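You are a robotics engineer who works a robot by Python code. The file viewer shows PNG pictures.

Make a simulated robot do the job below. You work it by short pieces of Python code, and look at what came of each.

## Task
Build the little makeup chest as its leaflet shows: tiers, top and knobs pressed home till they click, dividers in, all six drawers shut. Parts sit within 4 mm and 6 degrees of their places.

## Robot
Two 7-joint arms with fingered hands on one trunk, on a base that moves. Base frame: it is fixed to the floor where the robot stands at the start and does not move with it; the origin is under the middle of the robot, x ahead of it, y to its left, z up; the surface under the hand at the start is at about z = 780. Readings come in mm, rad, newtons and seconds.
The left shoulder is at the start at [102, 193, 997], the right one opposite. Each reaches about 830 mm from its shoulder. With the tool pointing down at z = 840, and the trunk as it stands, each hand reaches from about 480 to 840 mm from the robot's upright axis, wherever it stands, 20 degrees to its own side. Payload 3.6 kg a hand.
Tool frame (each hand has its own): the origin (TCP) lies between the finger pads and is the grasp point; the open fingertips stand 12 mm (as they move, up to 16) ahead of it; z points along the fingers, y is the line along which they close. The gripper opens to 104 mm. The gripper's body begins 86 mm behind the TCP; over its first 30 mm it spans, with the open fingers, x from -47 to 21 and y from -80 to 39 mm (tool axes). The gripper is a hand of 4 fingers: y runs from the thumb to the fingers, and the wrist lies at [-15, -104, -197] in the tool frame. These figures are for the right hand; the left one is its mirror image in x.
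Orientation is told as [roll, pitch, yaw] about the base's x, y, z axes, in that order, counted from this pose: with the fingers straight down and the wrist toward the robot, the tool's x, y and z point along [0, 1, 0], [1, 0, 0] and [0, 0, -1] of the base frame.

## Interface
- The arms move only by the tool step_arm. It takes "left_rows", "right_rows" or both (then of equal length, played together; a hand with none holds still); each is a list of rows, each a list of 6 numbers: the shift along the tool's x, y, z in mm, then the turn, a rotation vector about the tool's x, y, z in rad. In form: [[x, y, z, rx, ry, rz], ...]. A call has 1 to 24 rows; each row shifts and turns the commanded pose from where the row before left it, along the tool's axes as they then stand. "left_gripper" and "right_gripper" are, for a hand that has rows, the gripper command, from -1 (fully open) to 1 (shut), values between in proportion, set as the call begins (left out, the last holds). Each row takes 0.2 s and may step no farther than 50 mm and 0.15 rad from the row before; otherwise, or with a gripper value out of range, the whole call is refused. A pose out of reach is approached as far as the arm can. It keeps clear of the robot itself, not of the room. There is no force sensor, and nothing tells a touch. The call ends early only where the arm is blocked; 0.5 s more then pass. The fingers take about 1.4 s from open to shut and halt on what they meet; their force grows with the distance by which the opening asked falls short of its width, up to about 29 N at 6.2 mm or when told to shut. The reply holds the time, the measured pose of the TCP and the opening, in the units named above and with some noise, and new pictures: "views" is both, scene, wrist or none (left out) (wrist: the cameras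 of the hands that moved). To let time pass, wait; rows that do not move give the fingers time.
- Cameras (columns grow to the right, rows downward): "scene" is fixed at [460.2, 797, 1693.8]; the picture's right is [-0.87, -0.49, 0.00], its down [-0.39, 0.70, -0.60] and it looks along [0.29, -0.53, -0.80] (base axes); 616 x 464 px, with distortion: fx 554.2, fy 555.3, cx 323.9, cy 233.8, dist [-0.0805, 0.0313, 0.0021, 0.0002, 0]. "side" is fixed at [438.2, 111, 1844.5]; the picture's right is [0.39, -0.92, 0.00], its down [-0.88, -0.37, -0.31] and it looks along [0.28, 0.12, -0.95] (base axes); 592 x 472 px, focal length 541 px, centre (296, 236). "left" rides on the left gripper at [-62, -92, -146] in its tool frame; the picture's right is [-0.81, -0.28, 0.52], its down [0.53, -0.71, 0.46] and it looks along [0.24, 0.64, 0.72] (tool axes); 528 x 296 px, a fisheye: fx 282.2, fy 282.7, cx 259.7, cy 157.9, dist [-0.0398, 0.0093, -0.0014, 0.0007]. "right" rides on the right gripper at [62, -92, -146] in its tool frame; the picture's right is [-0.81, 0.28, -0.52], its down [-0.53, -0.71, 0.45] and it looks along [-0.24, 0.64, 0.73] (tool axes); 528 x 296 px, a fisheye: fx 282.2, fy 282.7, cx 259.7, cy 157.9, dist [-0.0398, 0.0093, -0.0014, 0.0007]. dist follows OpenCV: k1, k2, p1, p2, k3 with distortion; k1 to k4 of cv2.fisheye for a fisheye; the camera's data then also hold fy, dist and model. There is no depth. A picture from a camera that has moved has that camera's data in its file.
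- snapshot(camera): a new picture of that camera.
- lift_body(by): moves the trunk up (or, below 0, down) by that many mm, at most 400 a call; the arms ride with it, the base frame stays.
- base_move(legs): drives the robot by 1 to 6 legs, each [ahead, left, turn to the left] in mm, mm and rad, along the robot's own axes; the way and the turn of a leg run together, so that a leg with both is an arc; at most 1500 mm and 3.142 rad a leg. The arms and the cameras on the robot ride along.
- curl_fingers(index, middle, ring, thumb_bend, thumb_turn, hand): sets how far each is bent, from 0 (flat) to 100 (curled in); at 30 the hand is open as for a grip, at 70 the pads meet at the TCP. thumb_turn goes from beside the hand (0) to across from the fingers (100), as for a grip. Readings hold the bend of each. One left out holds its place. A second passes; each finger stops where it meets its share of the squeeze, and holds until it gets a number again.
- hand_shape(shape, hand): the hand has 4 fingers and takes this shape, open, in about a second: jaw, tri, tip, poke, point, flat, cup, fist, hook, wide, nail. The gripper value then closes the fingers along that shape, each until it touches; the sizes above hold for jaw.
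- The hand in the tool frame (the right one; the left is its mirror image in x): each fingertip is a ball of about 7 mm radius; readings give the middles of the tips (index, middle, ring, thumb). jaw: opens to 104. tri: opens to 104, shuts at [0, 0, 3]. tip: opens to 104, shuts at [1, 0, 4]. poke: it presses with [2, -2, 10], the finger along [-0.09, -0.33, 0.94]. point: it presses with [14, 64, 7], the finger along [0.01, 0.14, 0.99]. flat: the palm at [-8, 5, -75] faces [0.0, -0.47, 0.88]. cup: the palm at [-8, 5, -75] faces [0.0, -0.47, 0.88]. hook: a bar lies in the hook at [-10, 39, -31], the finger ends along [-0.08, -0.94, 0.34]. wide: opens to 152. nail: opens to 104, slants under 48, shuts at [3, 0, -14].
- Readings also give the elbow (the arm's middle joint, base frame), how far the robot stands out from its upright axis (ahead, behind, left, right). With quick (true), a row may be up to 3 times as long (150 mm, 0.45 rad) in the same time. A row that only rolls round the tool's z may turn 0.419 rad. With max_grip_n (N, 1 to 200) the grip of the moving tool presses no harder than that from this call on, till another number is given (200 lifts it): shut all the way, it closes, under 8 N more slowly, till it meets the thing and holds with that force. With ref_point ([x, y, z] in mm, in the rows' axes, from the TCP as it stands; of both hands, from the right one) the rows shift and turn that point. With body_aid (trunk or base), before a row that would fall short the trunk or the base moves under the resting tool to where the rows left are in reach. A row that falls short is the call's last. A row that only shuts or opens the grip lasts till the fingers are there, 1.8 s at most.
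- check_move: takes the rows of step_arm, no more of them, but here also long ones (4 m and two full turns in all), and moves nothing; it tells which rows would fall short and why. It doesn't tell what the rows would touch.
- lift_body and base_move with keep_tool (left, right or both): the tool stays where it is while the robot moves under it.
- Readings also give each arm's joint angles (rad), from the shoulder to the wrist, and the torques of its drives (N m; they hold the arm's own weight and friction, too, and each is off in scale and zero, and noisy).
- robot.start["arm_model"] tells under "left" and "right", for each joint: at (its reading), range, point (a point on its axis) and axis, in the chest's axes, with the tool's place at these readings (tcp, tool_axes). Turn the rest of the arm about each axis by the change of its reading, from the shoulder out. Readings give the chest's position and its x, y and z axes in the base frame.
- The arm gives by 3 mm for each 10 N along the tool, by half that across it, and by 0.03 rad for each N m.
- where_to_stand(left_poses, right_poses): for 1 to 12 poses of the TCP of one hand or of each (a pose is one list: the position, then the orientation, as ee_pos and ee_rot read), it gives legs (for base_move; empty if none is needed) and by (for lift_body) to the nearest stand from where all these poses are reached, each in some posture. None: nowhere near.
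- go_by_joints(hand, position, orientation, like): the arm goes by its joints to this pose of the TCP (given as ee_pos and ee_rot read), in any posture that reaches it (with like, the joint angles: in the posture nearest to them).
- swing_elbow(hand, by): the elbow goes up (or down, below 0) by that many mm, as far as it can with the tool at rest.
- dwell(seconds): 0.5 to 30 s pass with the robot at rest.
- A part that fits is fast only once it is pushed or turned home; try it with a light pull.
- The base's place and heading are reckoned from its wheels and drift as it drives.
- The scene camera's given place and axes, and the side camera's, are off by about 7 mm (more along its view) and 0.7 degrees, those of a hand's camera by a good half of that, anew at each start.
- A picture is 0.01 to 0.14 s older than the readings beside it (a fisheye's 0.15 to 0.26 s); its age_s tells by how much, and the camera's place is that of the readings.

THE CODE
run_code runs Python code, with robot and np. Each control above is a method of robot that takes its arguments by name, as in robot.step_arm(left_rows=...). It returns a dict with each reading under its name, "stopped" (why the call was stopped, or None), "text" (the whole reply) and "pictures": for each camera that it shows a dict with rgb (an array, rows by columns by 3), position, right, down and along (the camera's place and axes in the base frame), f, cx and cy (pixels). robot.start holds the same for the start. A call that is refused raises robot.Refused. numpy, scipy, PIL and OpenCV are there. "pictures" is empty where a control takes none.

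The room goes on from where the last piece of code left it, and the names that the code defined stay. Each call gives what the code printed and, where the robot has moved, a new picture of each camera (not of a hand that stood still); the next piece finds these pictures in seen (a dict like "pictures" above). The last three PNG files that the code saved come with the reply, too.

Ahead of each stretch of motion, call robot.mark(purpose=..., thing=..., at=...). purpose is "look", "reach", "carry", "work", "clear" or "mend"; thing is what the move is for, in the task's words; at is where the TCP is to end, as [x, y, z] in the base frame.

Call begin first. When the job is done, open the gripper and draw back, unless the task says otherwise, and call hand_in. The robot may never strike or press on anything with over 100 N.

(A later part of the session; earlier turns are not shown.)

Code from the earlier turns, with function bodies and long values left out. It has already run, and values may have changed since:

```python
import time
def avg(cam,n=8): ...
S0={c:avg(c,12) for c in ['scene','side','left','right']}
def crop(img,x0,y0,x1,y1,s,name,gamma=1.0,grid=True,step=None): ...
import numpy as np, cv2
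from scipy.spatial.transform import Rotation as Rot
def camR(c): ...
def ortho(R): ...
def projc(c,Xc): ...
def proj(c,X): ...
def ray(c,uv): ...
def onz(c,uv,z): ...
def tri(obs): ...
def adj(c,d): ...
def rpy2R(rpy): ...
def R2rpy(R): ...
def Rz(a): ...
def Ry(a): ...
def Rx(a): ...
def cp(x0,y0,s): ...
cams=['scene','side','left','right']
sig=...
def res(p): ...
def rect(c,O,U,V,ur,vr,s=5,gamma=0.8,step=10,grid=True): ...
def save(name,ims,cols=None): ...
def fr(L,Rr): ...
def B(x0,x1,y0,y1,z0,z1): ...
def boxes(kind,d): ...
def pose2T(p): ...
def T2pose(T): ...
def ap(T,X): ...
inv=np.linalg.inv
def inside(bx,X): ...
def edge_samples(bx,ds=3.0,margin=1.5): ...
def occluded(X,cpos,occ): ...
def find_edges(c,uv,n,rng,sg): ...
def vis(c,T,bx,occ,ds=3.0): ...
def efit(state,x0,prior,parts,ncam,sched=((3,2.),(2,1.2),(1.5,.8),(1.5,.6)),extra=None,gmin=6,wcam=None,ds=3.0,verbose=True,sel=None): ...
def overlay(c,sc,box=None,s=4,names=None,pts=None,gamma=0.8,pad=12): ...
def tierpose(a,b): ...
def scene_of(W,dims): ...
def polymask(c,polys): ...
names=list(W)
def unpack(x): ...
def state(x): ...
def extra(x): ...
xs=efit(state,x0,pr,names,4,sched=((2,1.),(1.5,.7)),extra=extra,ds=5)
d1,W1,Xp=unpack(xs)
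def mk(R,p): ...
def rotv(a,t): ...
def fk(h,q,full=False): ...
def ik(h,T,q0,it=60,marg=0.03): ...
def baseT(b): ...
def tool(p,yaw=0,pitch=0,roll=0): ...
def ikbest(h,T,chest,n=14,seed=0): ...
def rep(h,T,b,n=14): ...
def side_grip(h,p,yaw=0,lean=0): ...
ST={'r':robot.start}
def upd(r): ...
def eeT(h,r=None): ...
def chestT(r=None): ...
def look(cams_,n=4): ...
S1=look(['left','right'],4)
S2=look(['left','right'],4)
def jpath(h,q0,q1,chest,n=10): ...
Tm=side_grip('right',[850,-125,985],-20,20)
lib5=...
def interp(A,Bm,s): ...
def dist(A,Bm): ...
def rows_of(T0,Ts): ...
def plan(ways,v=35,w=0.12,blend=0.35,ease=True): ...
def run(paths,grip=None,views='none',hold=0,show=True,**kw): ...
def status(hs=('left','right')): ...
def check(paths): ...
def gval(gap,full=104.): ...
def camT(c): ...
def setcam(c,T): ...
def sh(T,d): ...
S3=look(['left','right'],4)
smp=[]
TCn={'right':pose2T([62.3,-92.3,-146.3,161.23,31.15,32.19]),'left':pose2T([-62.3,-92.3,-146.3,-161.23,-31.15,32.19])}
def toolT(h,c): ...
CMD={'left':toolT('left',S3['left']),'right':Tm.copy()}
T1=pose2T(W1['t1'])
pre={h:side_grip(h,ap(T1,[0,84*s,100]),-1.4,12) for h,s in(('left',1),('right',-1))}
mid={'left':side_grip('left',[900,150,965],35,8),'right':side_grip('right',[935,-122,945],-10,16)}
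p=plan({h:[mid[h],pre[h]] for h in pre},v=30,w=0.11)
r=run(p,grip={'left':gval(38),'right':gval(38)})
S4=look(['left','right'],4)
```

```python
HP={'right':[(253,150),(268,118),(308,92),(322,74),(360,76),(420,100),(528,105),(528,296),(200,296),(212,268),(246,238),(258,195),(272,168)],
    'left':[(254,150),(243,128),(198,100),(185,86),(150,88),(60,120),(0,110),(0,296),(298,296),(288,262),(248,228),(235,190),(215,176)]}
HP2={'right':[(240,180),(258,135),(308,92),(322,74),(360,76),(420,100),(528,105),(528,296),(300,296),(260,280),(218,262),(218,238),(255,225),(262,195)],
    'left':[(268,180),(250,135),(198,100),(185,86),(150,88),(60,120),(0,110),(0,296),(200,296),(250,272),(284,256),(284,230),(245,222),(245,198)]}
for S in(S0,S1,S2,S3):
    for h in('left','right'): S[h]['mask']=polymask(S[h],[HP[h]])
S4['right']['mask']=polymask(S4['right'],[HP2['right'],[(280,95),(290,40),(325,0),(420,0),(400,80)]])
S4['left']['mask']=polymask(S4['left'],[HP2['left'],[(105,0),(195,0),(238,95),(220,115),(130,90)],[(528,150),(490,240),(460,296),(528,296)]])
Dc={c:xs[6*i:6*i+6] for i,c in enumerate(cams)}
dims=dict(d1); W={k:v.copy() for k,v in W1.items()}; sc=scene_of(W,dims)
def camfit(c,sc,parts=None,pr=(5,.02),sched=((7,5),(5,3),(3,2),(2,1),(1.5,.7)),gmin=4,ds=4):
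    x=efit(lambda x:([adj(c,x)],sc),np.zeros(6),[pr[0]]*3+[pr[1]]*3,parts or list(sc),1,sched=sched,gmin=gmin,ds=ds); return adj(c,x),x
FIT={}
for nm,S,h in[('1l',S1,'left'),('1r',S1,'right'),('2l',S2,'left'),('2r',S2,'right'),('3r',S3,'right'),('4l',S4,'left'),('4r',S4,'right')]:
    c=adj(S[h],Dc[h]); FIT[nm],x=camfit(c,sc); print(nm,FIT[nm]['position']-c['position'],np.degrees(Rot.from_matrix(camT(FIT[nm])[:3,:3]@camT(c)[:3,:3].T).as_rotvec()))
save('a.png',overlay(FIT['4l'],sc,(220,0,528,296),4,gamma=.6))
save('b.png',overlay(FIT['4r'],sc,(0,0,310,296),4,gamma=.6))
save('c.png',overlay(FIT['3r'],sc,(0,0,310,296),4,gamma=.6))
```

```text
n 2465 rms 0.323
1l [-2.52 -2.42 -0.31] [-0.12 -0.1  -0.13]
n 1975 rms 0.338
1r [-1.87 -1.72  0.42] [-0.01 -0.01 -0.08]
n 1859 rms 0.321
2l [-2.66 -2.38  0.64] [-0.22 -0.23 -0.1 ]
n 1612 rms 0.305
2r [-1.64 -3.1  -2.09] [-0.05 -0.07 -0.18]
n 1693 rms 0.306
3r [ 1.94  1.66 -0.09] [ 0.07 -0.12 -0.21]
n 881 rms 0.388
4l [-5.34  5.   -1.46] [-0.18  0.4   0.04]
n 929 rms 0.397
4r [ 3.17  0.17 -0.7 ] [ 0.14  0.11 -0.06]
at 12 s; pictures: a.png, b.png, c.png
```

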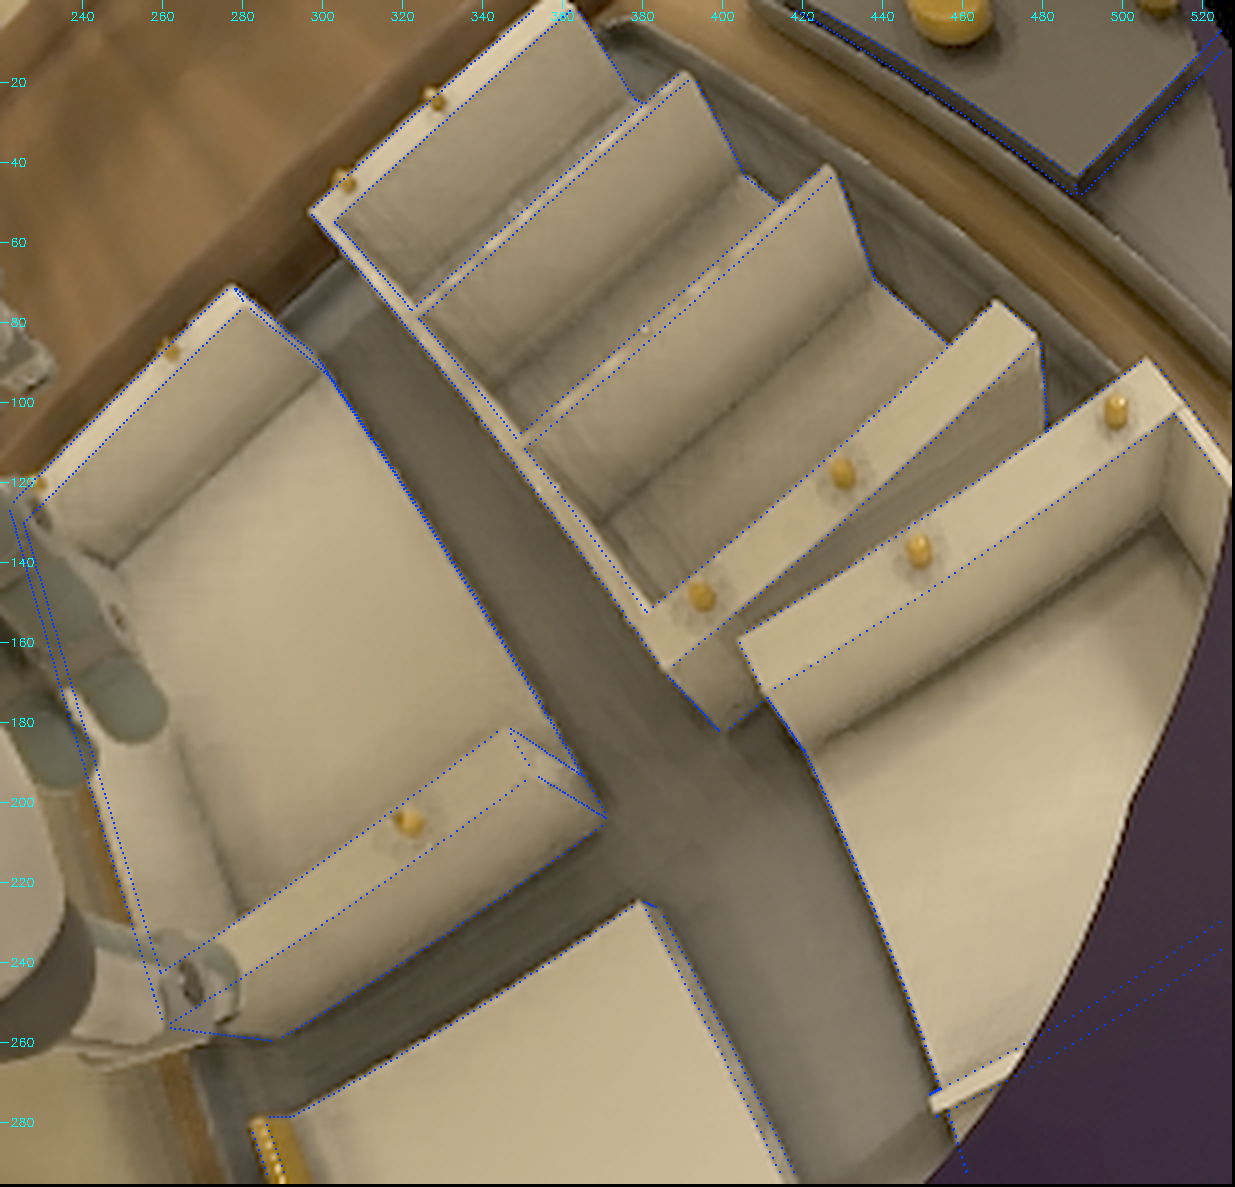

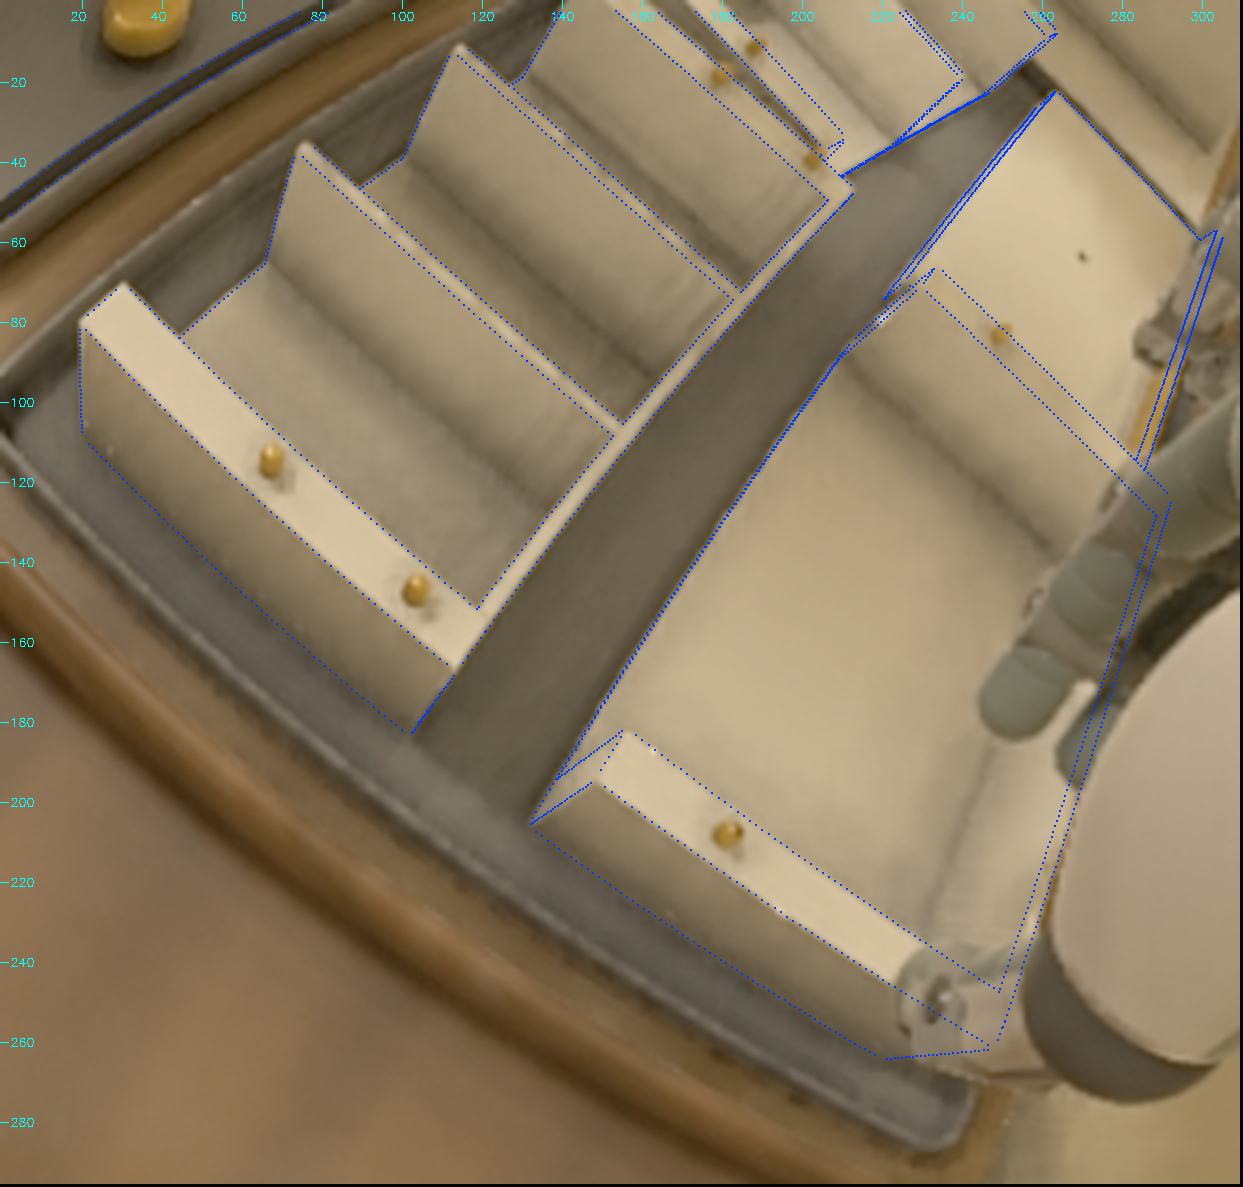

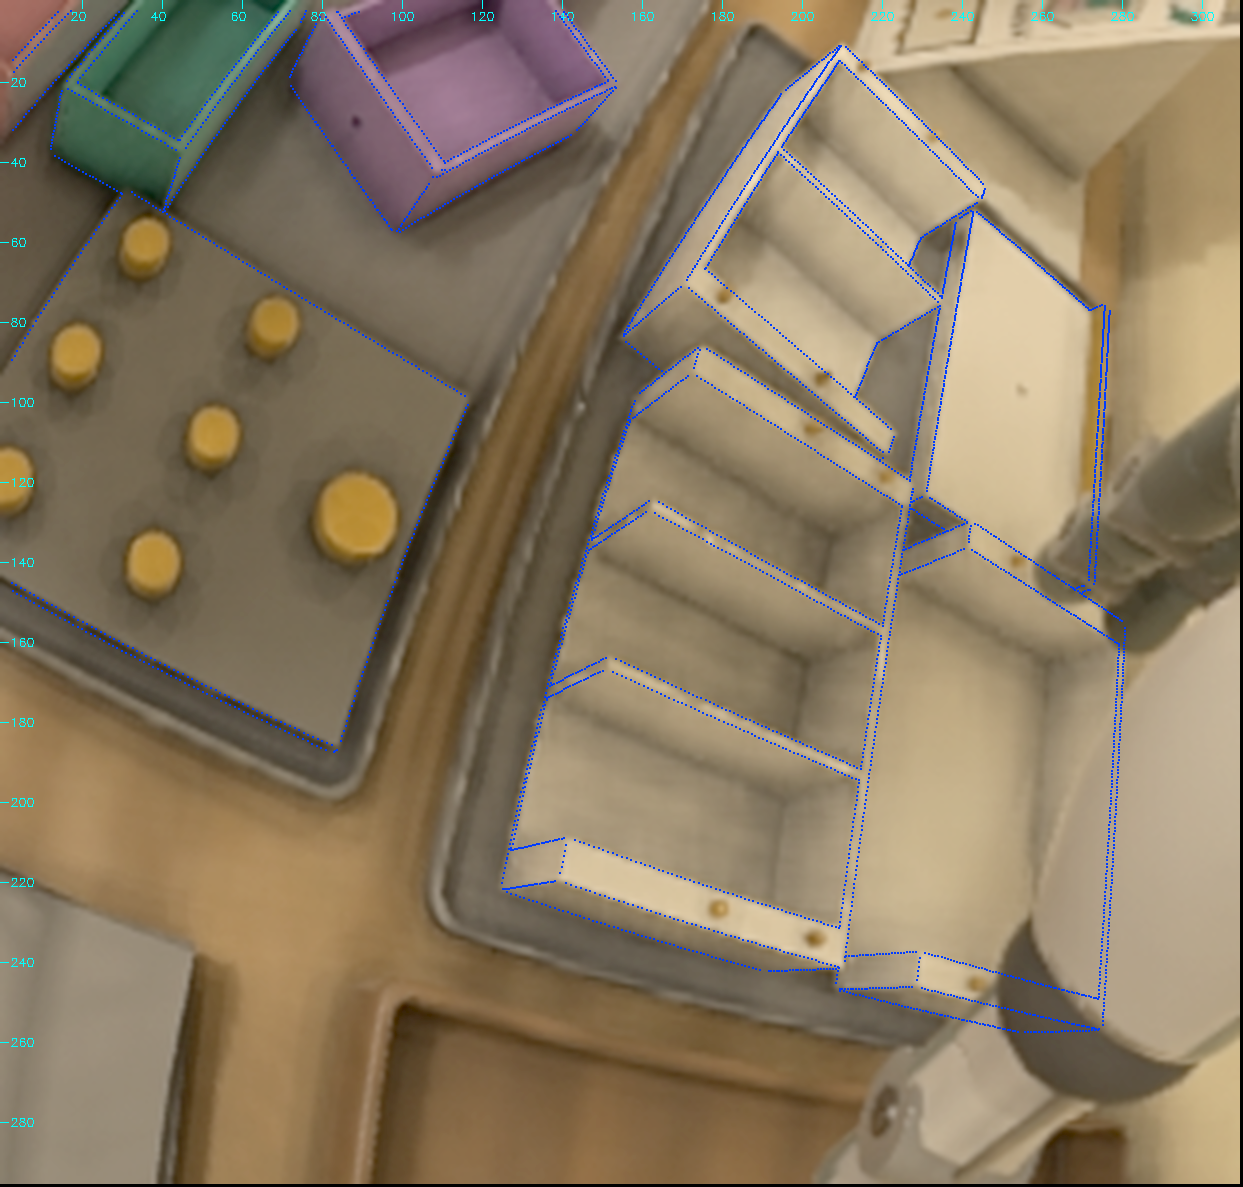

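```python
lib6='''
def efit(state,x0,prior,parts,ncam=None,sched=((3,2.),(2,1.2),(1.5,.8),(1.5,.6)),extra=None,gmin=5,wcam=None,ds=3.0,verbose=True,sel=None,iters=4):
    x=np.array(x0,float); x0=x.copy(); prior=np.array(prior,float); eps=np.minimum(prior*1e-3,1e-3)
    def gres(c,T,bx,g):
        _,_,bi,co,m,n,w=g; return ((proj(c,ap(T,bx[bi,0]+co*(bx[bi,1]-bx[bi,0])))-m)*n).sum(1)
    for rng,sg in sched:
        cs,sc=state(x); occ=list(sc.values()); M=[]
        for ci,c in enumerate(cs):
            for nm in parts:
                T,bx=sc[nm]; bi,co,uv,n,Xl=vis(c,T,bx,occ,ds)
                if len(bi)==0: continue
                d,g=find_edges(c,uv,n,rng,sg); k=g>gmin
                if sel is not None: k&=sel(nm,Xl)
                if k.sum()==0: continue
                M.append((ci,nm,bi[k],co[k],uv[k]+d[k,None]*n[k],n[k],np.sqrt(np.minimum(g[k],40)/40)*(wcam[ci] if wcam else 1)))
        off=np.r_[0,np.cumsum([len(g[2]) for g in M])]; w0=np.concatenate([g[6] for g in M])
        for it in range(iters):
            cs,sc=state(x); e=np.concatenate([gres(cs[g[0]],*sc[g[1]],g) for g in M]); J=np.zeros((len(e),len(x)))
            ex=np.asarray(extra(x)) if extra else np.zeros(0); Jx=np.zeros((len(ex),len(x)))
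            for j in range(len(x)):
                x2=x.copy();x2[j]+=eps[j]; c2,s2=state(x2)
                cc=[not(np.array_equal(a['position'],b['position']) and np.array_equal(a['right'],b['right']) and np.array_equal(a['down'],b['down'])) for a,b in zip(cs,c2)]
                pc={k:not(np.array_equal(sc[k][0],s2[k][0]) and np.array_equal(sc[k][1],s2[k][1])) for k in parts}
                for i,g in enumerate(M):
                    if cc[g[0]] or pc[g[1]]: J[off[i]:off[i+1],j]=(gres(c2[g[0]],*s2[g[1]],g)-e[off[i]:off[i+1]])/eps[j]
                if extra: Jx[:,j]=(np.asarray(extra(x2))-ex)/eps[j]
            s0=max(.5,sg*.5); w=w0*1.0/np.sqrt(1+(e/s0)**2)
            A=np.r_[J*w[:,None],Jx,np.diag(1/prior)]; b=np.r_[e*w,ex,(x-x0)/prior]
            H=A.T@A; x=x-np.linalg.solve(H,A.T@b)
    efit.sd=np.sqrt(np.diag(inv(H))); efit.info=(len(e),float(np.median(abs(e))))
    if verbose: print('n',len(e),'med',np.median(abs(e)).round(3))
    return x
def dT(A,Bm):
    d=inv(A)@Bm; return np.r_[d[:3,3],Rot.from_matrix(d[:3,:3]).as_rotvec()]
def vT(d): return mk(Rot.from_rotvec(d[3:6]).as_matrix(),d[:3])
def ET(e,c=(700,200,0)):
    "odometry->world: turn e[2] (rad) about c, shift e[0:2]"
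    c=np.array(c,float); R=Rz(e[2]); return mk(R,c-R@c+[e[0],e[1],0])
'''
exec(lib6); open('lib.py','a').write(lib6)
# views: (fitted cam, given cam, hand/None, stand)
V=[(adj(S0[c],Dc[c]),S0[c],c,0) for c in cams]+[(FIT['1l'],S1['left'],'left',1),(FIT['1r'],S1['right'],'right',1),(FIT['2l'],S2['left'],'left',2),(FIT['2r'],S2['right'],'right',2),(FIT['3r'],S3['right'],'right',2),(FIT['4l'],S4['left'],'left',2),(FIT['4r'],S4['right'],'right',2)]
nV=len(V); dims['zt2']=dims['zt']; dk=list(dims)
x0=[0]*(6*nV); pr=([20]*3+[.1]*3)*nV
for k in dk: x0.append(dims[k]); pr.append(1.5 if k[:2]!='zt' else 10)
for k in names: x0+=list(W[k][:4]); pr+=[10,10,10,3]
iE=len(x0); x0+=[0]*(12+6); pr+=[3.5,3.5,4.5,.006,.006,.006]*2+[5,5,.01]*2
def unpack(x):
    i=6*nV; d=dict(zip(dk,x[i:i+len(dk)])); i+=len(dk); w={}
    for k in names:
        w[k]=np.r_[x[i:i+4],0,0]; i+=4
        if k in('t1','t2','t3','top'): w[k][2]=d['zt2']
        elif k not in('base','hold'): w[k][2]=d['zt']
    return d,w
def state(x):
    d,w=unpack(x); return [adj(V[i][0],x[6*i:6*i+6]) for i in range(nV)],scene_of(w,d)
def extra(x,show=False):
    o=[]; HE={'left':x[iE:iE+6],'right':x[iE+6:iE+12]}; Es=[np.zeros(3),x[iE+12:iE+15],x[iE+15:iE+18]]
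    for i,(f,g,c,s) in enumerate(V):
        Tf=camT(f)@vT(x[6*i:6*i+6])
        if c in HE: d=dT(ET(Es[s])@camT(g)@vT(HE[c]),Tf); o.append(d/([.4]*3+[.0008]*3))
        else: d=dT(camT(g),Tf); o.append(d/sig[c])
        if show: print(c,s,d[:3],np.degrees(d[3:]))
    d,_=unpack(x); o.append([(d['tW']-180)/.3,(d['zt']-d['zt2'])/.3])
    return np.concatenate(o)
t=time.time()
xs=efit(state,x0,pr,names,sched=((2,1.),(1.5,.7),(1.5,.7)),extra=extra,ds=4,iters=2)
print(time.time()-t); extra(xs,True)
d1,W1=unpack(xs); print({k:float(round(v,1)) for k,v in d1.items()})
for k in names: print(k,W1[k])
print(xs[iE:iE+3],np.degrees(xs[iE+3:iE+6]),xs[iE+6:iE+9],np.degrees(xs[iE+9:iE+12]),xs[iE+12:]*[1,1,57.3,1,1,57.3]); print(efit.sd[iE:])
```

```text
n 24094 med 0.148
19.880181074142456
scene 0 [ 4.62 -5.61 12.94] [-0.6  -0.55 -0.25]
side 0 [ 3.32 -2.27 -8.85] [-0.07  0.39  0.11]
left 0 [0.03 0.19 0.86] [-0.07 -0.02  0.08]
right 0 [ 0.1   0.19 -0.41] [ 0.01 -0.06 -0.02]
left 1 [ 0.34 -0.04  0.12] [0.03 0.   0.04]
right 1 [ 0.18 -0.48 -0.64] [ 0.05 -0.03 -0.  ]
left 2 [-0.39 -0.25 -0.8 ] [ 0.11  0.02 -0.02]
right 2 [0.11 0.48 0.68] [-0.06  0.05 -0.  ]
right 2 [-0.02 -0.49  0.67] [-0.02  0.05  0.03]
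left 2 [ 0.06  0.1  -0.23] [-0.07  0.   -0.1 ]
right 2 [-0.28  0.33 -0.24] [ 0.02 -0.03 -0.01]
{'bD': 111.4, 'bW': 191.0, 'bH': 14.4, 'tH': 42.6, 'tW': 180.3, 'tD': 100.3, 'ts': 12.0, 'tf': 2.0, 'tb': 3.4, 'tp': 26.5, 'oH': 12.6, 'rT': 5.2, 'rH': 23.9, 'pkW': 154.1, 'pkF': 153.6, 'puW': 74.5, 'puF': 73.8, 'grW': 48.1, 'grF': 47.7, 'dL': 96.6, 'dH': 33.1, 'dHf': 37.0, 'dt': 3.1, 'dtf': 5.1, 'dfl': 3.0, 'vL': 85.5, 'vT': 4.2, 'vH': 27.5, 'hD': 140.3, 'hW': 120.2, 'hH': 8.1, 'zt': 784.9, 'zt2': 785.0}
base [738.55 461.19 796.85   2.51   0.     0.  ]
t1 [1032.3   -34.04  785.03   -1.04    0.      0.  ]
t3 [900.17 -31.57 785.03  -1.1    0.     0.  ]
t2 [902.83 159.15 785.03 170.56   0.     0.  ]
top [1036.    170.15  785.03   -0.99    0.      0.  ]
pk [507.4  102.96 784.88  -2.31   0.     0.  ]
pu1 [710.42 298.58 784.88 -91.02   0.     0.  ]
pu2 [710.17  83.8  784.88  63.43   0.     0.  ]
g1 [547.7  285.39 784.88  -5.42   0.     0.  ]
g2 [511.27 221.01 784.88  -3.57   0.     0.  ]
g3 [642.08 125.17 784.88 -89.61   0.     0.  ]
dv1 [558.91 -32.77 784.88  -2.2    0.     0.  ]
dv2 [557.44 -69.8  784.88  -2.15   0.     0.  ]
hold [719.63 -36.34 791.75  -2.31   0.     0.  ]
[ 2.17 -0.01 -6.73] [-0.03  0.26 -0.2 ] [7.18 2.51 6.77] [ 0.12 -0.47 -0.35] [-1.94 -1.19 -0.08 -1.23 -0.95 -0.04]
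[1.03 0.74 1.18 0.   0.   0.   0.88 0.69 1.28 0.   0.   0.   0.52 0.64 0.   0.57 0.72 0.  ]
at 12 s; pictures: none, as the robot has not moved
```

```python
dims=dict(d1); W={k:v.copy() for k,v in W1.items()}; sc=scene_of(W,dims)
HE={'left':xs[iE:iE+6].copy(),'right':xs[iE+6:iE+12].copy()}; E=ET(xs[iE+15:iE+18])
CF={c:adj(V[i][0],xs[6*i:6*i+6]) for i,c in enumerate(cams[:2])}
VW=[(adj(V[i][0],xs[6*i:6*i+6]),)+V[i][1:] for i in range(nV)]
def wcam(h,c):
    if h in CF: 
        c=setcam(c,camT(CF[h])); return c
    return setcam(c,E@camT(c)@vT(HE[h]))
def circ(im,c,X,r,box,s,col=(255,0,0)):
    d=X-c['position']; d/=np.linalg.norm(d); a=np.cross(d,[0.1,.2,1]);a/=np.linalg.norm(a);b=np.cross(d,a); t=np.linspace(0,2*np.pi,40,endpoint=False)
    for u,v in proj(c,X+r*(np.cos(t)[:,None]*a+np.sin(t)[:,None]*b)):
        cv2.circle(im,(int((u-box[0]+.5)*s),int((v-box[1]+.5)*s)),1,col,-1)
ims=[]
for h,box in(('left',(200,70,300,280)),('right',(205,70,305,280))):
    c=wcam(h,S4[h]); im=crop(c,*box,6,None,.55)
    for h2 in('left','right'):
        for tip in S4['r'][h2+'_fingertips']:
            circ(im,c,ap(E@toolT(h2,S4[h2]),tip),7,box,6)
            if h2==h: circ(im,S4[h],ap(toolT(h2,S4[h2]),tip),7,box,6,(0,255,0))
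    ims.append(im)
save('a.png',ims)
```

```text
at 12 s; pictures: a.png
```

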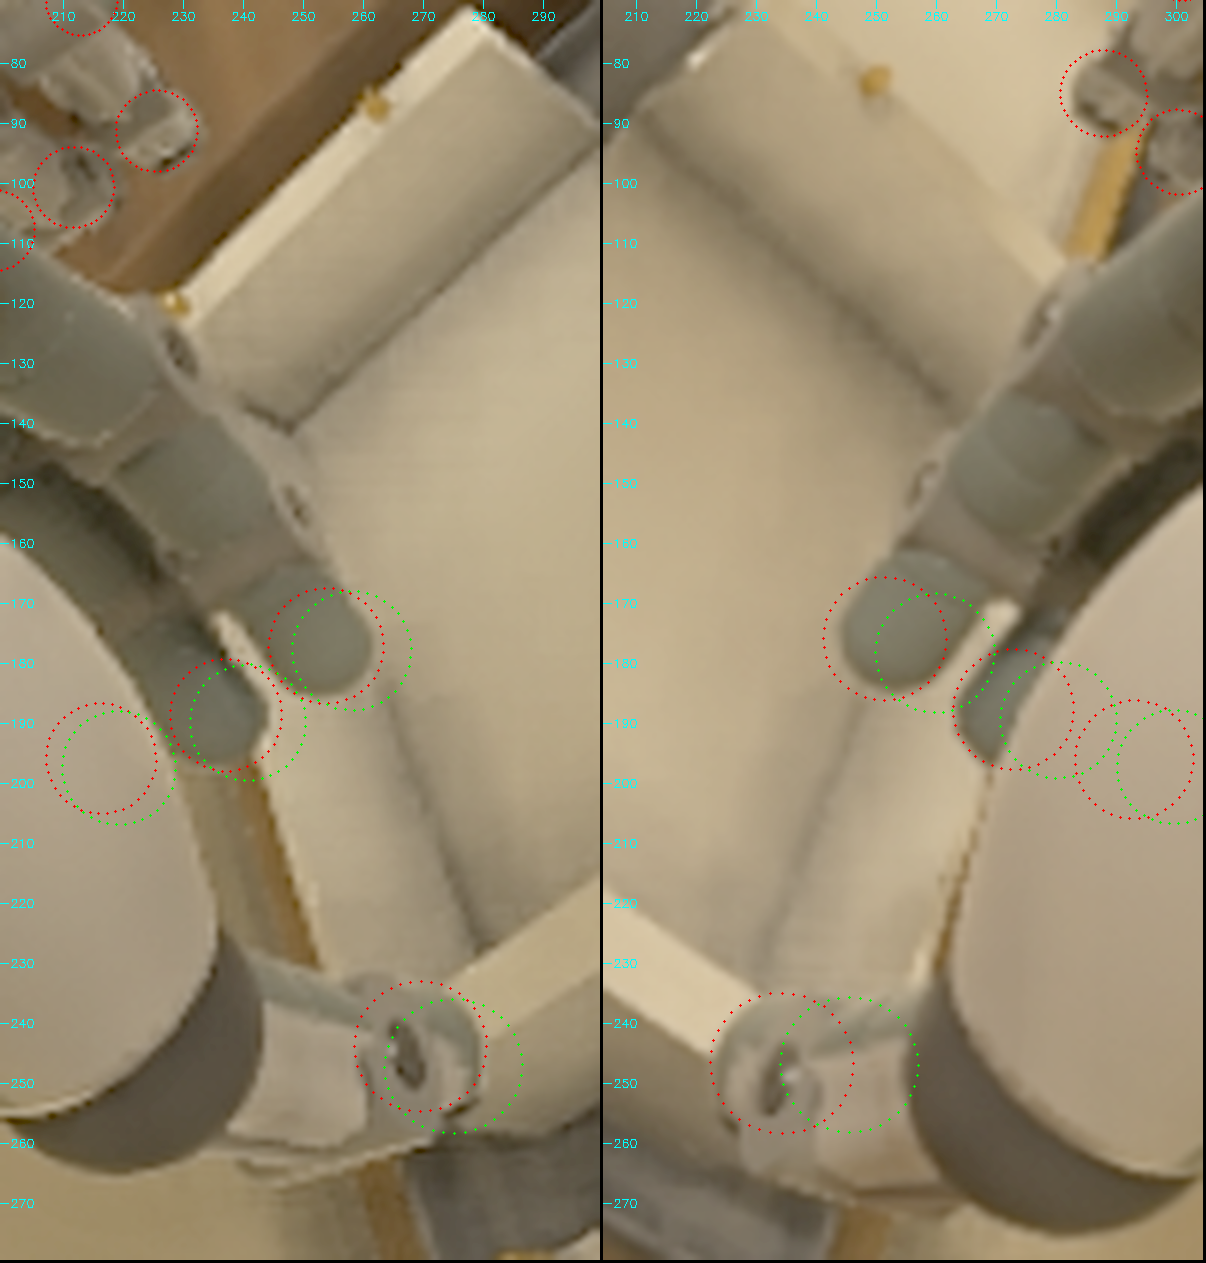

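```python
def wtool(h,c): return E@toolT(h,c)
ERR={h:np.eye(4) for h in CMD}
def seterr(S):
    for h in CMD:
        if h in S: ERR[h]=inv(CMD[h])@toolT(h,S[h])
def cmd(h,Tw): return inv(E)@Tw@inv(ERR[h])
seterr(S4)
T1=pose2T(W['t1'])
G={h:T1@side_grip(h,[0,84.1*s,29],0,12) for h,s in(('left',1),('right',-1))}
p=plan({h:[cmd(h,sh(G[h],[0,0,32])),cmd(h,G[h])] for h in G},v=[18,10]); check(p)
r=run(p)
S5=look(['left','right'],2); S5['r']=ST['r']
for h in CMD: print(h,T2pose(inv(G[h])@wtool(h,S5[h])))
```

```text
7 rows: every row is in reach
left fingertips at the last pose, as now bent (base frame): [[1030.0, 25.0, 809.0], [1047.0, 25.0, 812.0], [1062.0, 24.0, 820.0], [1037.0, 78.0, 811.0]]
right fingertips at the last pose, as now bent (base frame): [[1027.0, -91.0, 808.0], [1043.0, -91.0, 813.0], [1058.0, -91.0, 819.0], [1032.0, -144.0, 811.0]]
t14.1 left pos [1036.5   52.1  815.3] err [1.26 0.56 2.79] [-0.18 -0.08  0.09] gap 38.1 q [1.95, 0.3, -0.76, 0.92, 1.41, -1.49, -1.22] elb [745.4, 238.2, 931.4]
t14.1 right pos [1032.8 -117.2  812.7] err [ 1.34  0.13 -0.5 ] [-0.1   0.02  0.12] gap 38.6 q [2.11, 0.46, -1.25, 1.0, 1.81, -1.25, -1.16] elb [741.2, -333.8, 968.3]
left [ 1.19 -1.55  0.86  0.03 -0.05 -0.05]
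right [-1.02 -0.24  0.6  -0.34 -0.11  0.22]
at 14 s; pictures: scene, right, left, side
```

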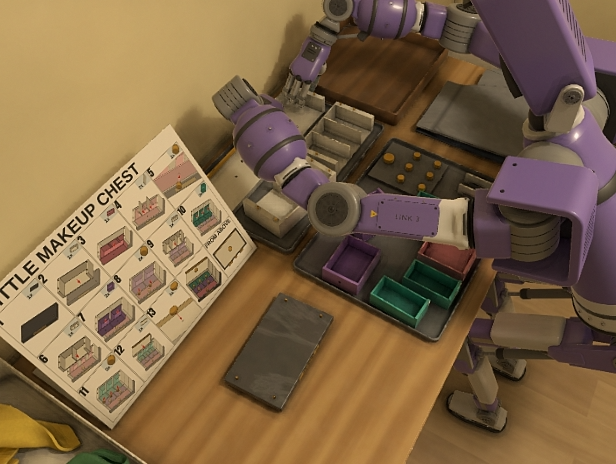

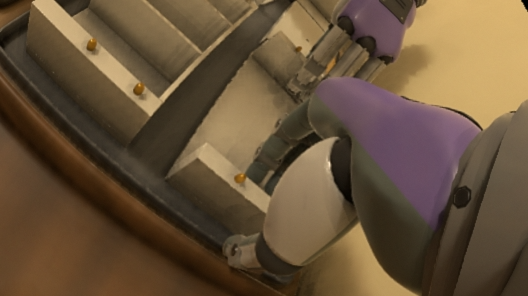

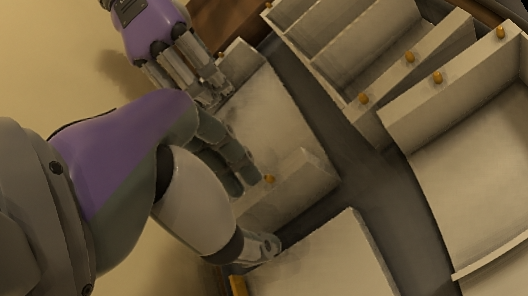

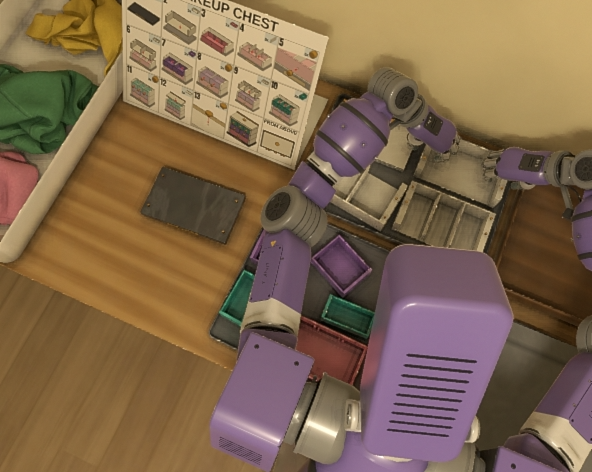

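```python
def grip(g,n=1,**kw):
    return run({h:[CMD[h]]*n for h in g},grip=g,**kw)
r=grip({'left':1,'right':1})
for h in CMD: print(r[h+'_fingertips'],r[h+'_bend'])
S6=look(['left','right'],3); S6['r']=ST['r']
for h in CMD: print(h,T2pose(inv(G[h])@wtool(h,S6[h])))
```

```text
t16.3 left pos [1036.3   51.7  815.8] err [1.06 0.16 3.29] [-0.3  -0.02 -0.14] gap 3.9 q [1.95, 0.3, -0.76, 0.91, 1.41, -1.5, -1.22] elb [747.5, 238.3, 930.4]
t16.3 right pos [1032.7 -116.5  812.7] err [ 1.24  0.83 -0.5 ] [-0.1  -0.09  0.24] gap 6.5 q [2.11, 0.46, -1.25, 1.0, 1.81, -1.25, -1.16] elb [740.3, -331.5, 972.2]
[[-6.9, 8.8, 3.8], [9.7, 9.8, 3.5], [27.5, 10.1, 1.3], [-1.1, -11.4, 2.7]] [68.0, 68.0, 68.0, 67.0, 100.0]
[[7.1, 11.5, 3.3], [-10.0, 10.8, 3.7], [-27.6, 10.5, -0.2], [1.2, -9.5, 2.1]] [68.0, 67.0, 67.0, 67.0, 100.0]
left [ 2.08 -1.09 -0.69  0.26  0.05 -0.18]
right [-0.99  0.29  0.43 -0.44 -0.12  0.18]
at 16 s; pictures: scene, right, left, side
```

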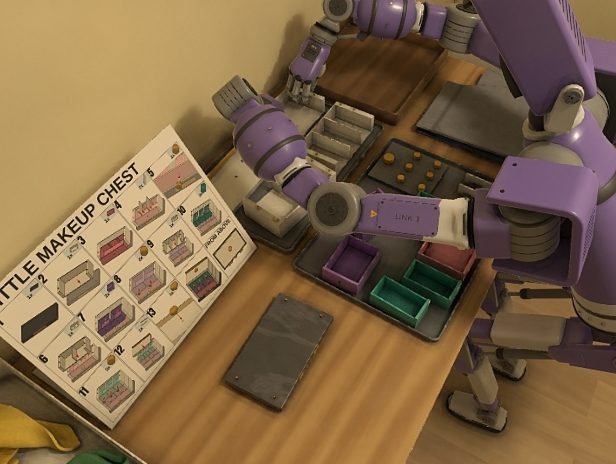

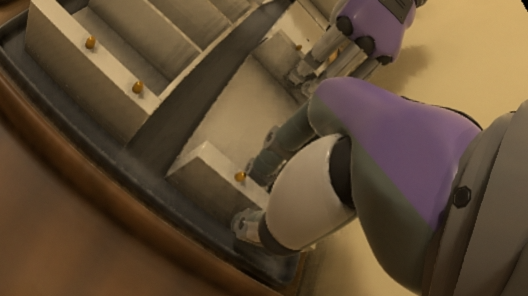

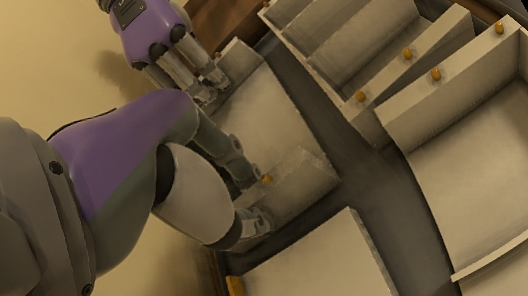

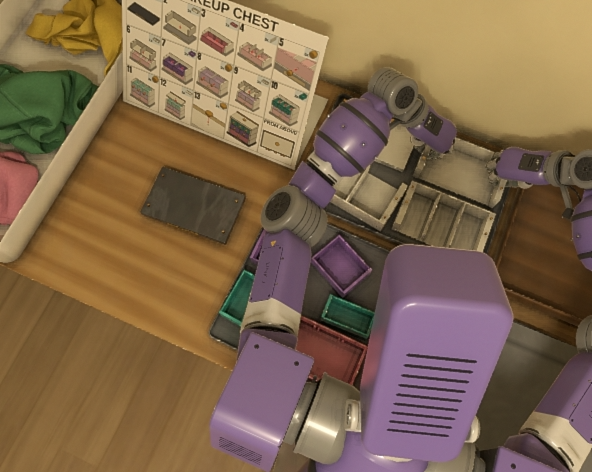

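```python
robot.mark(purpose='carry',thing='bottom tier',at=[738,377,826])
p=plan({h:[sh(CMD[h],[0,0,30]),sh(CMD[h],[0,0,62]),sh(CMD[h],[-25,0,85])] for h in CMD},v=[10,20,20])
r=run(p)
for h in CMD: print(r[h+'_fingertips'])
S7=look(['left','right'],3); S7['r']=ST['r']
for z in (820,850,880,910,940):
    print(z,onz(CF['scene'],[[10,366],[135,459]],z).round()[:,:2].tolist(),onz(CF['side'],[[115,70],[8,245]],z).round()[:,:2].tolist())
Lf=[tri([(CF['scene'],np.array(a)),(CF['side'],np.array(b))])[0] for a,b in[((169.5,124),(328,37)),((257,247.5),(294,169)),((112,429),(123,101))]]; print(Lf)
```

```text
t18.4 left pos [1009.9   49.5  897.6] err [-0.34 -2.04  0.09] [-0.18 -0.03 -0.14] gap 3.5 q [2.03, 0.33, -0.71, 1.06, 1.44, -1.63, -1.05] elb [748.4, 248.5, 959.3]
t18.4 right pos [1005.9 -118.4  897. ] err [-0.56 -1.07 -1.2 ] [ 0.01 -0.03  0.3 ] gap 6.4 q [2.23, 0.52, -1.22, 1.14, 1.84, -1.36, -1.02] elb [737.5, -350.6, 1010.9]
[[-6.7, 9.1, 5.8], [9.2, 10.6, 4.7], [28.0, 9.2, 1.2], [-0.3, -11.7, 2.5]]
[[4.8, 10.4, 3.5], [-10.0, 10.8, 3.7], [-27.6, 10.5, -0.2], [0.2, -9.6, 3.0]]
820 [[1111.0, 730.0], [824.0, 738.0]] [[951.0, 752.0], [509.0, 752.0]]
850 [[1089.0, 732.0], [812.0, 739.0]] [[936.0, 734.0], [507.0, 733.0]]
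880 [[1066.0, 734.0], [799.0, 741.0]] [[921.0, 715.0], [505.0, 715.0]]
910 [[1044.0, 736.0], [787.0, 743.0]] [[906.0, 696.0], [503.0, 696.0]]
940 [[1021.0, 738.0], [774.0, 744.0]] [[891.0, 677.0], [501.0, 677.0]]
[array([1047.99,  296.41, 1044.04]), array([897.49, 298.51, 784.49]), array([903.2 , 718.43, 784.8 ])]
at 18 s; pictures: scene, right, left, side
```

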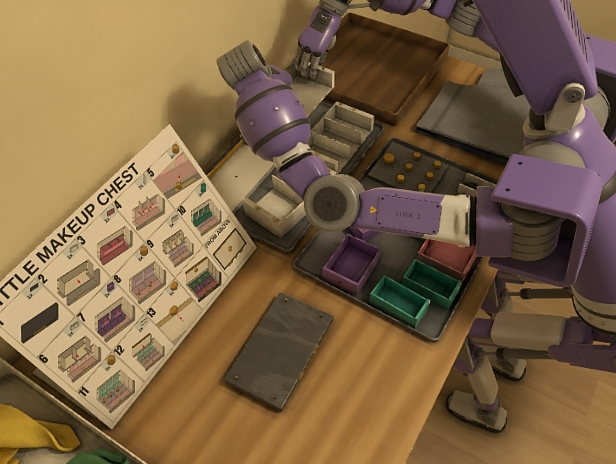

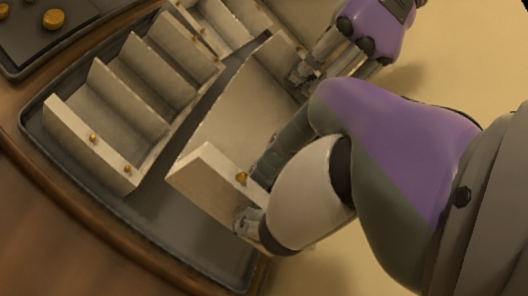

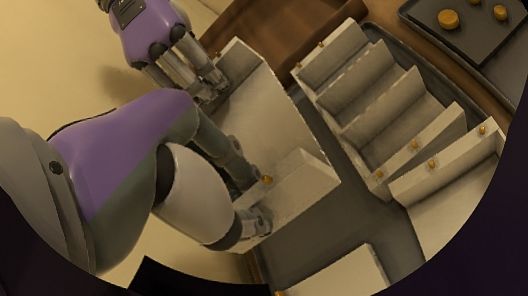

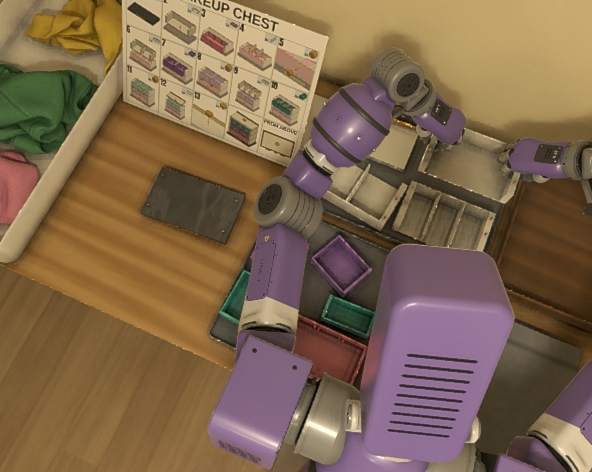

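```python
def drive(legs):
    c0=chestT(); r=upd(robot.base_move(legs=legs))
    if r['stopped']: print('STOPPED',r['stopped'])
    S=look(['left','right'],3); S['r']=r
    for h in CMD: CMD[h]=toolT(h,S[h])@inv(ERR[h])
    print(r['robot x, y, heading'],r['chest position'],r['chest axes'][0]); status()
    return S
seterr(S7); print({h:T2pose(ERR[h]) for h in ERR})
S8=drive([[-170,90,0],[-103,360,0]])
```

```text
{'left': array([ 0.11,  1.58, -1.54,  0.05, -0.03, -0.28]), 'right': array([-0.28,  1.13,  1.37, -0.3 , -0.08,  0.1 ])}
[72.3, 418.5, 0.006] [157.6, 419.2, 1012.0] [0.7882, 0.0026, -0.6154]
t23.3 left pos [735.1 497.3 898.7] err [ 0.56 -1.04  2.56] [-0.19 -0.07 -0.32] gap 3.0 q [2.03, 0.33, -0.72, 1.06, 1.44, -1.63, -1.05] elb [471.7, 695.5, 958.0]
t23.3 right pos [729.3 330.3 897.7] err [-1.22  1.27 -1.5 ] [ 0.   -0.04  0.28] gap 6.4 q [2.23, 0.52, -1.22, 1.13, 1.84, -1.36, -1.02] elb [460.3, 95.6, 1006.2]
at 23 s; pictures: scene, right, left, side
```

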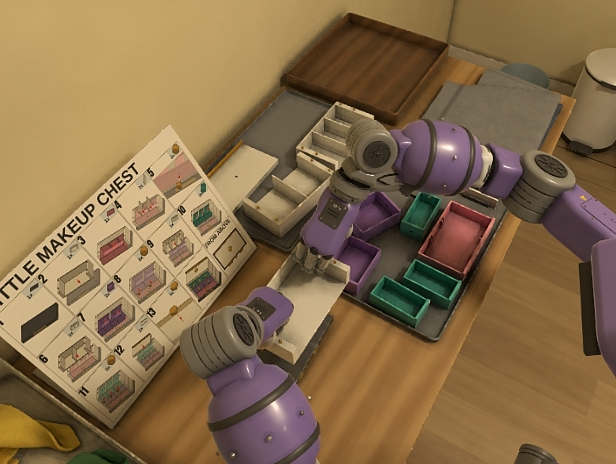

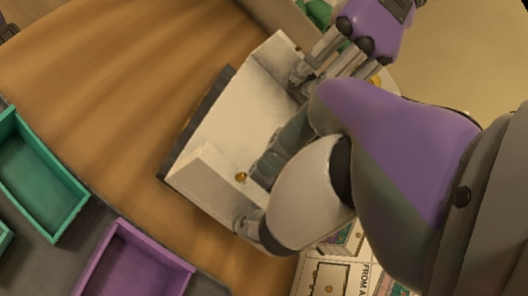

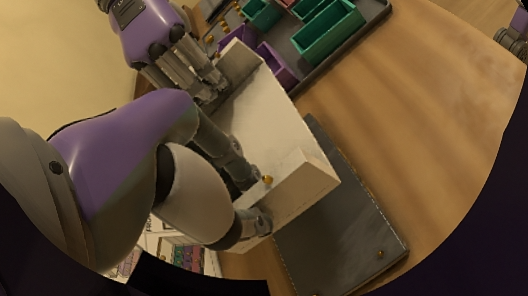

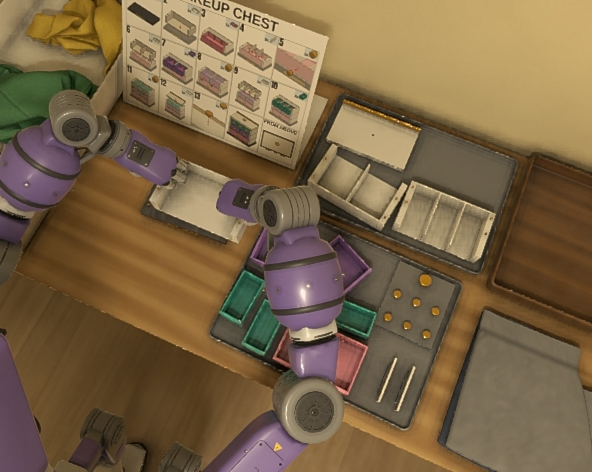

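```python
lib7='''
def robot_spheres(r,tools,own=None):
    S=[]
    for h in('left','right'):
        T=tools[h]; m=1 if h=='right' else -1; tips=np.array(r[h+'_fingertips']); L=[]
        def cap(a,b,ra,rb,n=7,tf=T):
            for s in np.linspace(0,1,n): L.append((ap(tf,np.array(a)*(1-s)+np.array(b)*s),ra*(1-s)+rb*s))
        for i in range(3):
            mcp=np.array([m*(8-20*i),22,-82]); tip=tips[i]; d=np.linalg.norm(tip-mcp); bul=np.sqrt(max(104**2-d*d,0))/2*.8
            u=(tip-mcp)/d; nrm=np.array([0,u[2],-u[1]]); mid=(mcp+tip)/2+nrm*bul
            cap(mcp,mid,12,11); cap(mid,tip,11,8.5)
        tb=np.array([-5*m,-48,-100]); tip=tips[3]; mid=tb*.35+tip*.65+[0,-8,0]
        cap(tb,mid,20,13); cap(mid,tip,13,9)
        if h!=own:
            cap([-12*m,0,-92],[-15*m,-104,-197],36,52); cap([62*m,-92,-146],[30*m,-92,-146],24,15,3)
        _,P,_=fk(h,r[h+'_joint angles'],True); Tc=E@chestT(r)
        if h!=own: cap(P[5],P[3],72,62,9,Tc); cap(P[3],P[1],62,62,9,Tc)
        S+=L
    return S
PALM={'right':[(308,92),(322,74),(360,76),(420,100),(528,105),(528,296),(330,296),(275,262),(262,215),(280,170),(300,140)],
      'left':[(198,100),(185,86),(150,88),(60,120),(0,110),(0,296),(150,296),(228,248),(240,215),(215,176),(198,150)]}
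def automask(c,r,tools,own=None):
    m=np.zeros(c['rgb'].shape[:2],np.uint8); t=np.linspace(0,2*np.pi,14,endpoint=False)
    if own: cv2.fillPoly(m,[np.array(PALM[own],np.int32)],1)
    for X,rad in robot_spheres(r,tools,own):
        d=X-c['position']; L=np.linalg.norm(d); d/=L
        if L<rad*1.2 or d@c['along']<(.25 if c.get('model')=='fisheye' else .6): continue
        a=np.cross(d,[0.1,.2,1]);a/=np.linalg.norm(a);b=np.cross(d,a)
        cv2.fillConvexPoly(m,np.clip(proj(c,X+rad*(np.cos(t)[:,None]*a+np.sin(t)[:,None]*b)),-3000,3000).round().astype(np.int32),1)
    return m>0
def prep(S):
    tools={h:(wtool(h,S[h]) if h in S else E@eeT(h,S['r'])) for h in('left','right')}; o={}
    for k in('left','right','scene','side'):
        if k in S:
            c=wcam(k,S[k]); c['mask']=automask(c,S['r'],tools,k if k in tools else None); o[k]=c
    return o,tools
def measure(S,free,use=None,fitE=False,parts=None,sched=((4,2.5),(2.5,1.5),(1.5,.8),(1.5,.7)),camsd=(.5,.001),ds=3,sel=None,gmin=4,Esd=(6,.01),group=None):
    "free: {name:(sd6 mm/deg)}; updates nothing; returns poses, cams, E"
    C,tools=prep(S); use=use or list(C); fr=list(free); group=group or {}
    pr=[]
    for k in use: pr+=([camsd[0]]*3+[camsd[1]]*3 if k in tools else [.3]*3+[.0006]*3)
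    for k in fr: pr+=list(np.maximum(free[k],1e-3))
    pr+=[Esd[0],Esd[0],Esd[1]] if fitE else [1e-3,1e-3,1e-6]
    base=scene_of(W,dims); n=len(use)
    def st(x):
        Ee=ET(x[-3:],(tools['left'][:3,3]+tools['right'][:3,3])/2*[1,1,0])
        cs=[setcam(C[k],(Ee if k in tools else np.eye(4))@camT(C[k])@vT(x[6*i:6*i+6])) for i,k in enumerate(use)]
        sc=dict(base)
        for j,k in enumerate(fr):
            sc[k]=(pose2T(W[k]+x[6*n+6*j:6*n+6*j+6]),base[k][1])
            for g in group.get(k,[]): sc[g]=(sc[k][0]@inv(base[k][0])@base[g][0],base[g][1])
        st.E=Ee; return cs,sc
    x=efit(st,np.zeros(len(pr)),pr,parts or list(W),sched=sched,ds=ds,sel=sel,gmin=gmin,iters=3)
    cs,sc=st(x); out={k:T2pose(sc[k][0]) for k in sc}
    for j,k in enumerate(fr): print(k,out[k],'d',x[6*n+6*j:6*n+6*j+6],'sd',efit.sd[6*n+6*j:6*n+6*j+6])
    print('cams',{k:np.r_[x[6*i:6*i+3],np.degrees(x[6*i+3:6*i+6])].round(2).tolist() for i,k in enumerate(use)},'E',x[-3:]*[1,1,57.3])
    cs=dict(zip(use,cs))
    tl={h:(camT(cs[h])@inv(vT(HE[h]))@inv(TCn[h]) if h in cs else st.E@tools[h]) for h in tools}
    return dict(W=out,cams=cs,sc=sc,E=st.E@E,tools=tl)
def show(m,names,cams_=None,s=4,name='a.png',cols=2,box=None,pts=None,gamma=.6,mask=False):
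    ims=[]
    for k in cams_ or m['cams']:
        c=m['cams'][k]
        if mask: c=dict(c,rgb=np.where(c['mask'][...,None],c['rgb']//2+np.array([60,0,0],np.uint8),c['rgb']))
        ims.append(overlay(c,m['sc'],(box or {}).get(k),s if k in HE else int(s*1.5),names,pts,gamma))
    save(name,ims,cols)
'''
exec(lib7); open('lib.py','a').write(lib7)
S8.update(look(['scene','side'],3))
GT={h:inv(wtool(h,S6[h]))@pose2T(W['t1']) for h in CMD}   # uses E of the old stand
Ta=[wtool(h,S8[h])@GT[h] for h in CMD]; print([T2pose(T) for T in Ta])
W['t1']=T2pose(interp(Ta[0],Ta[1],.5))
m=measure(S8,{'t1':[3,3,3,2,2,2]},fitE=True,sched=((8,5),(5,3),(3,2),(2,1),(1.5,.7)))
show(m,['t1','base'],mask=True,s=3)
```

```text
[array([729.78, 410.64, 867.59,  -1.03,   0.13,  -0.02]), array([730.11, 412.99, 869.13,  -0.83,  -0.01,  -0.01])]
n 8348 med 0.157
t1 [729.86 411.75 868.61  -0.81   0.16  -0.31] d [-0.09 -0.07  0.25  0.12  0.1  -0.29] sd [0.1  0.15 0.21 0.05 0.23 0.12]
cams {'left': [0.35, 0.52, 0.25, -0.01, 0.03, 0.03], 'right': [-0.82, 0.41, 0.33, -0.01, -0.02, -0.06], 'scene': [0.08, 0.1, -0.05, 0.0, -0.0, -0.01], 'side': [-0.04, -0.07, -0.12, -0.0, -0.0, 0.0]} E [-0.11 -1.46 -0.3 ]
at 23 s; pictures: a.png
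```

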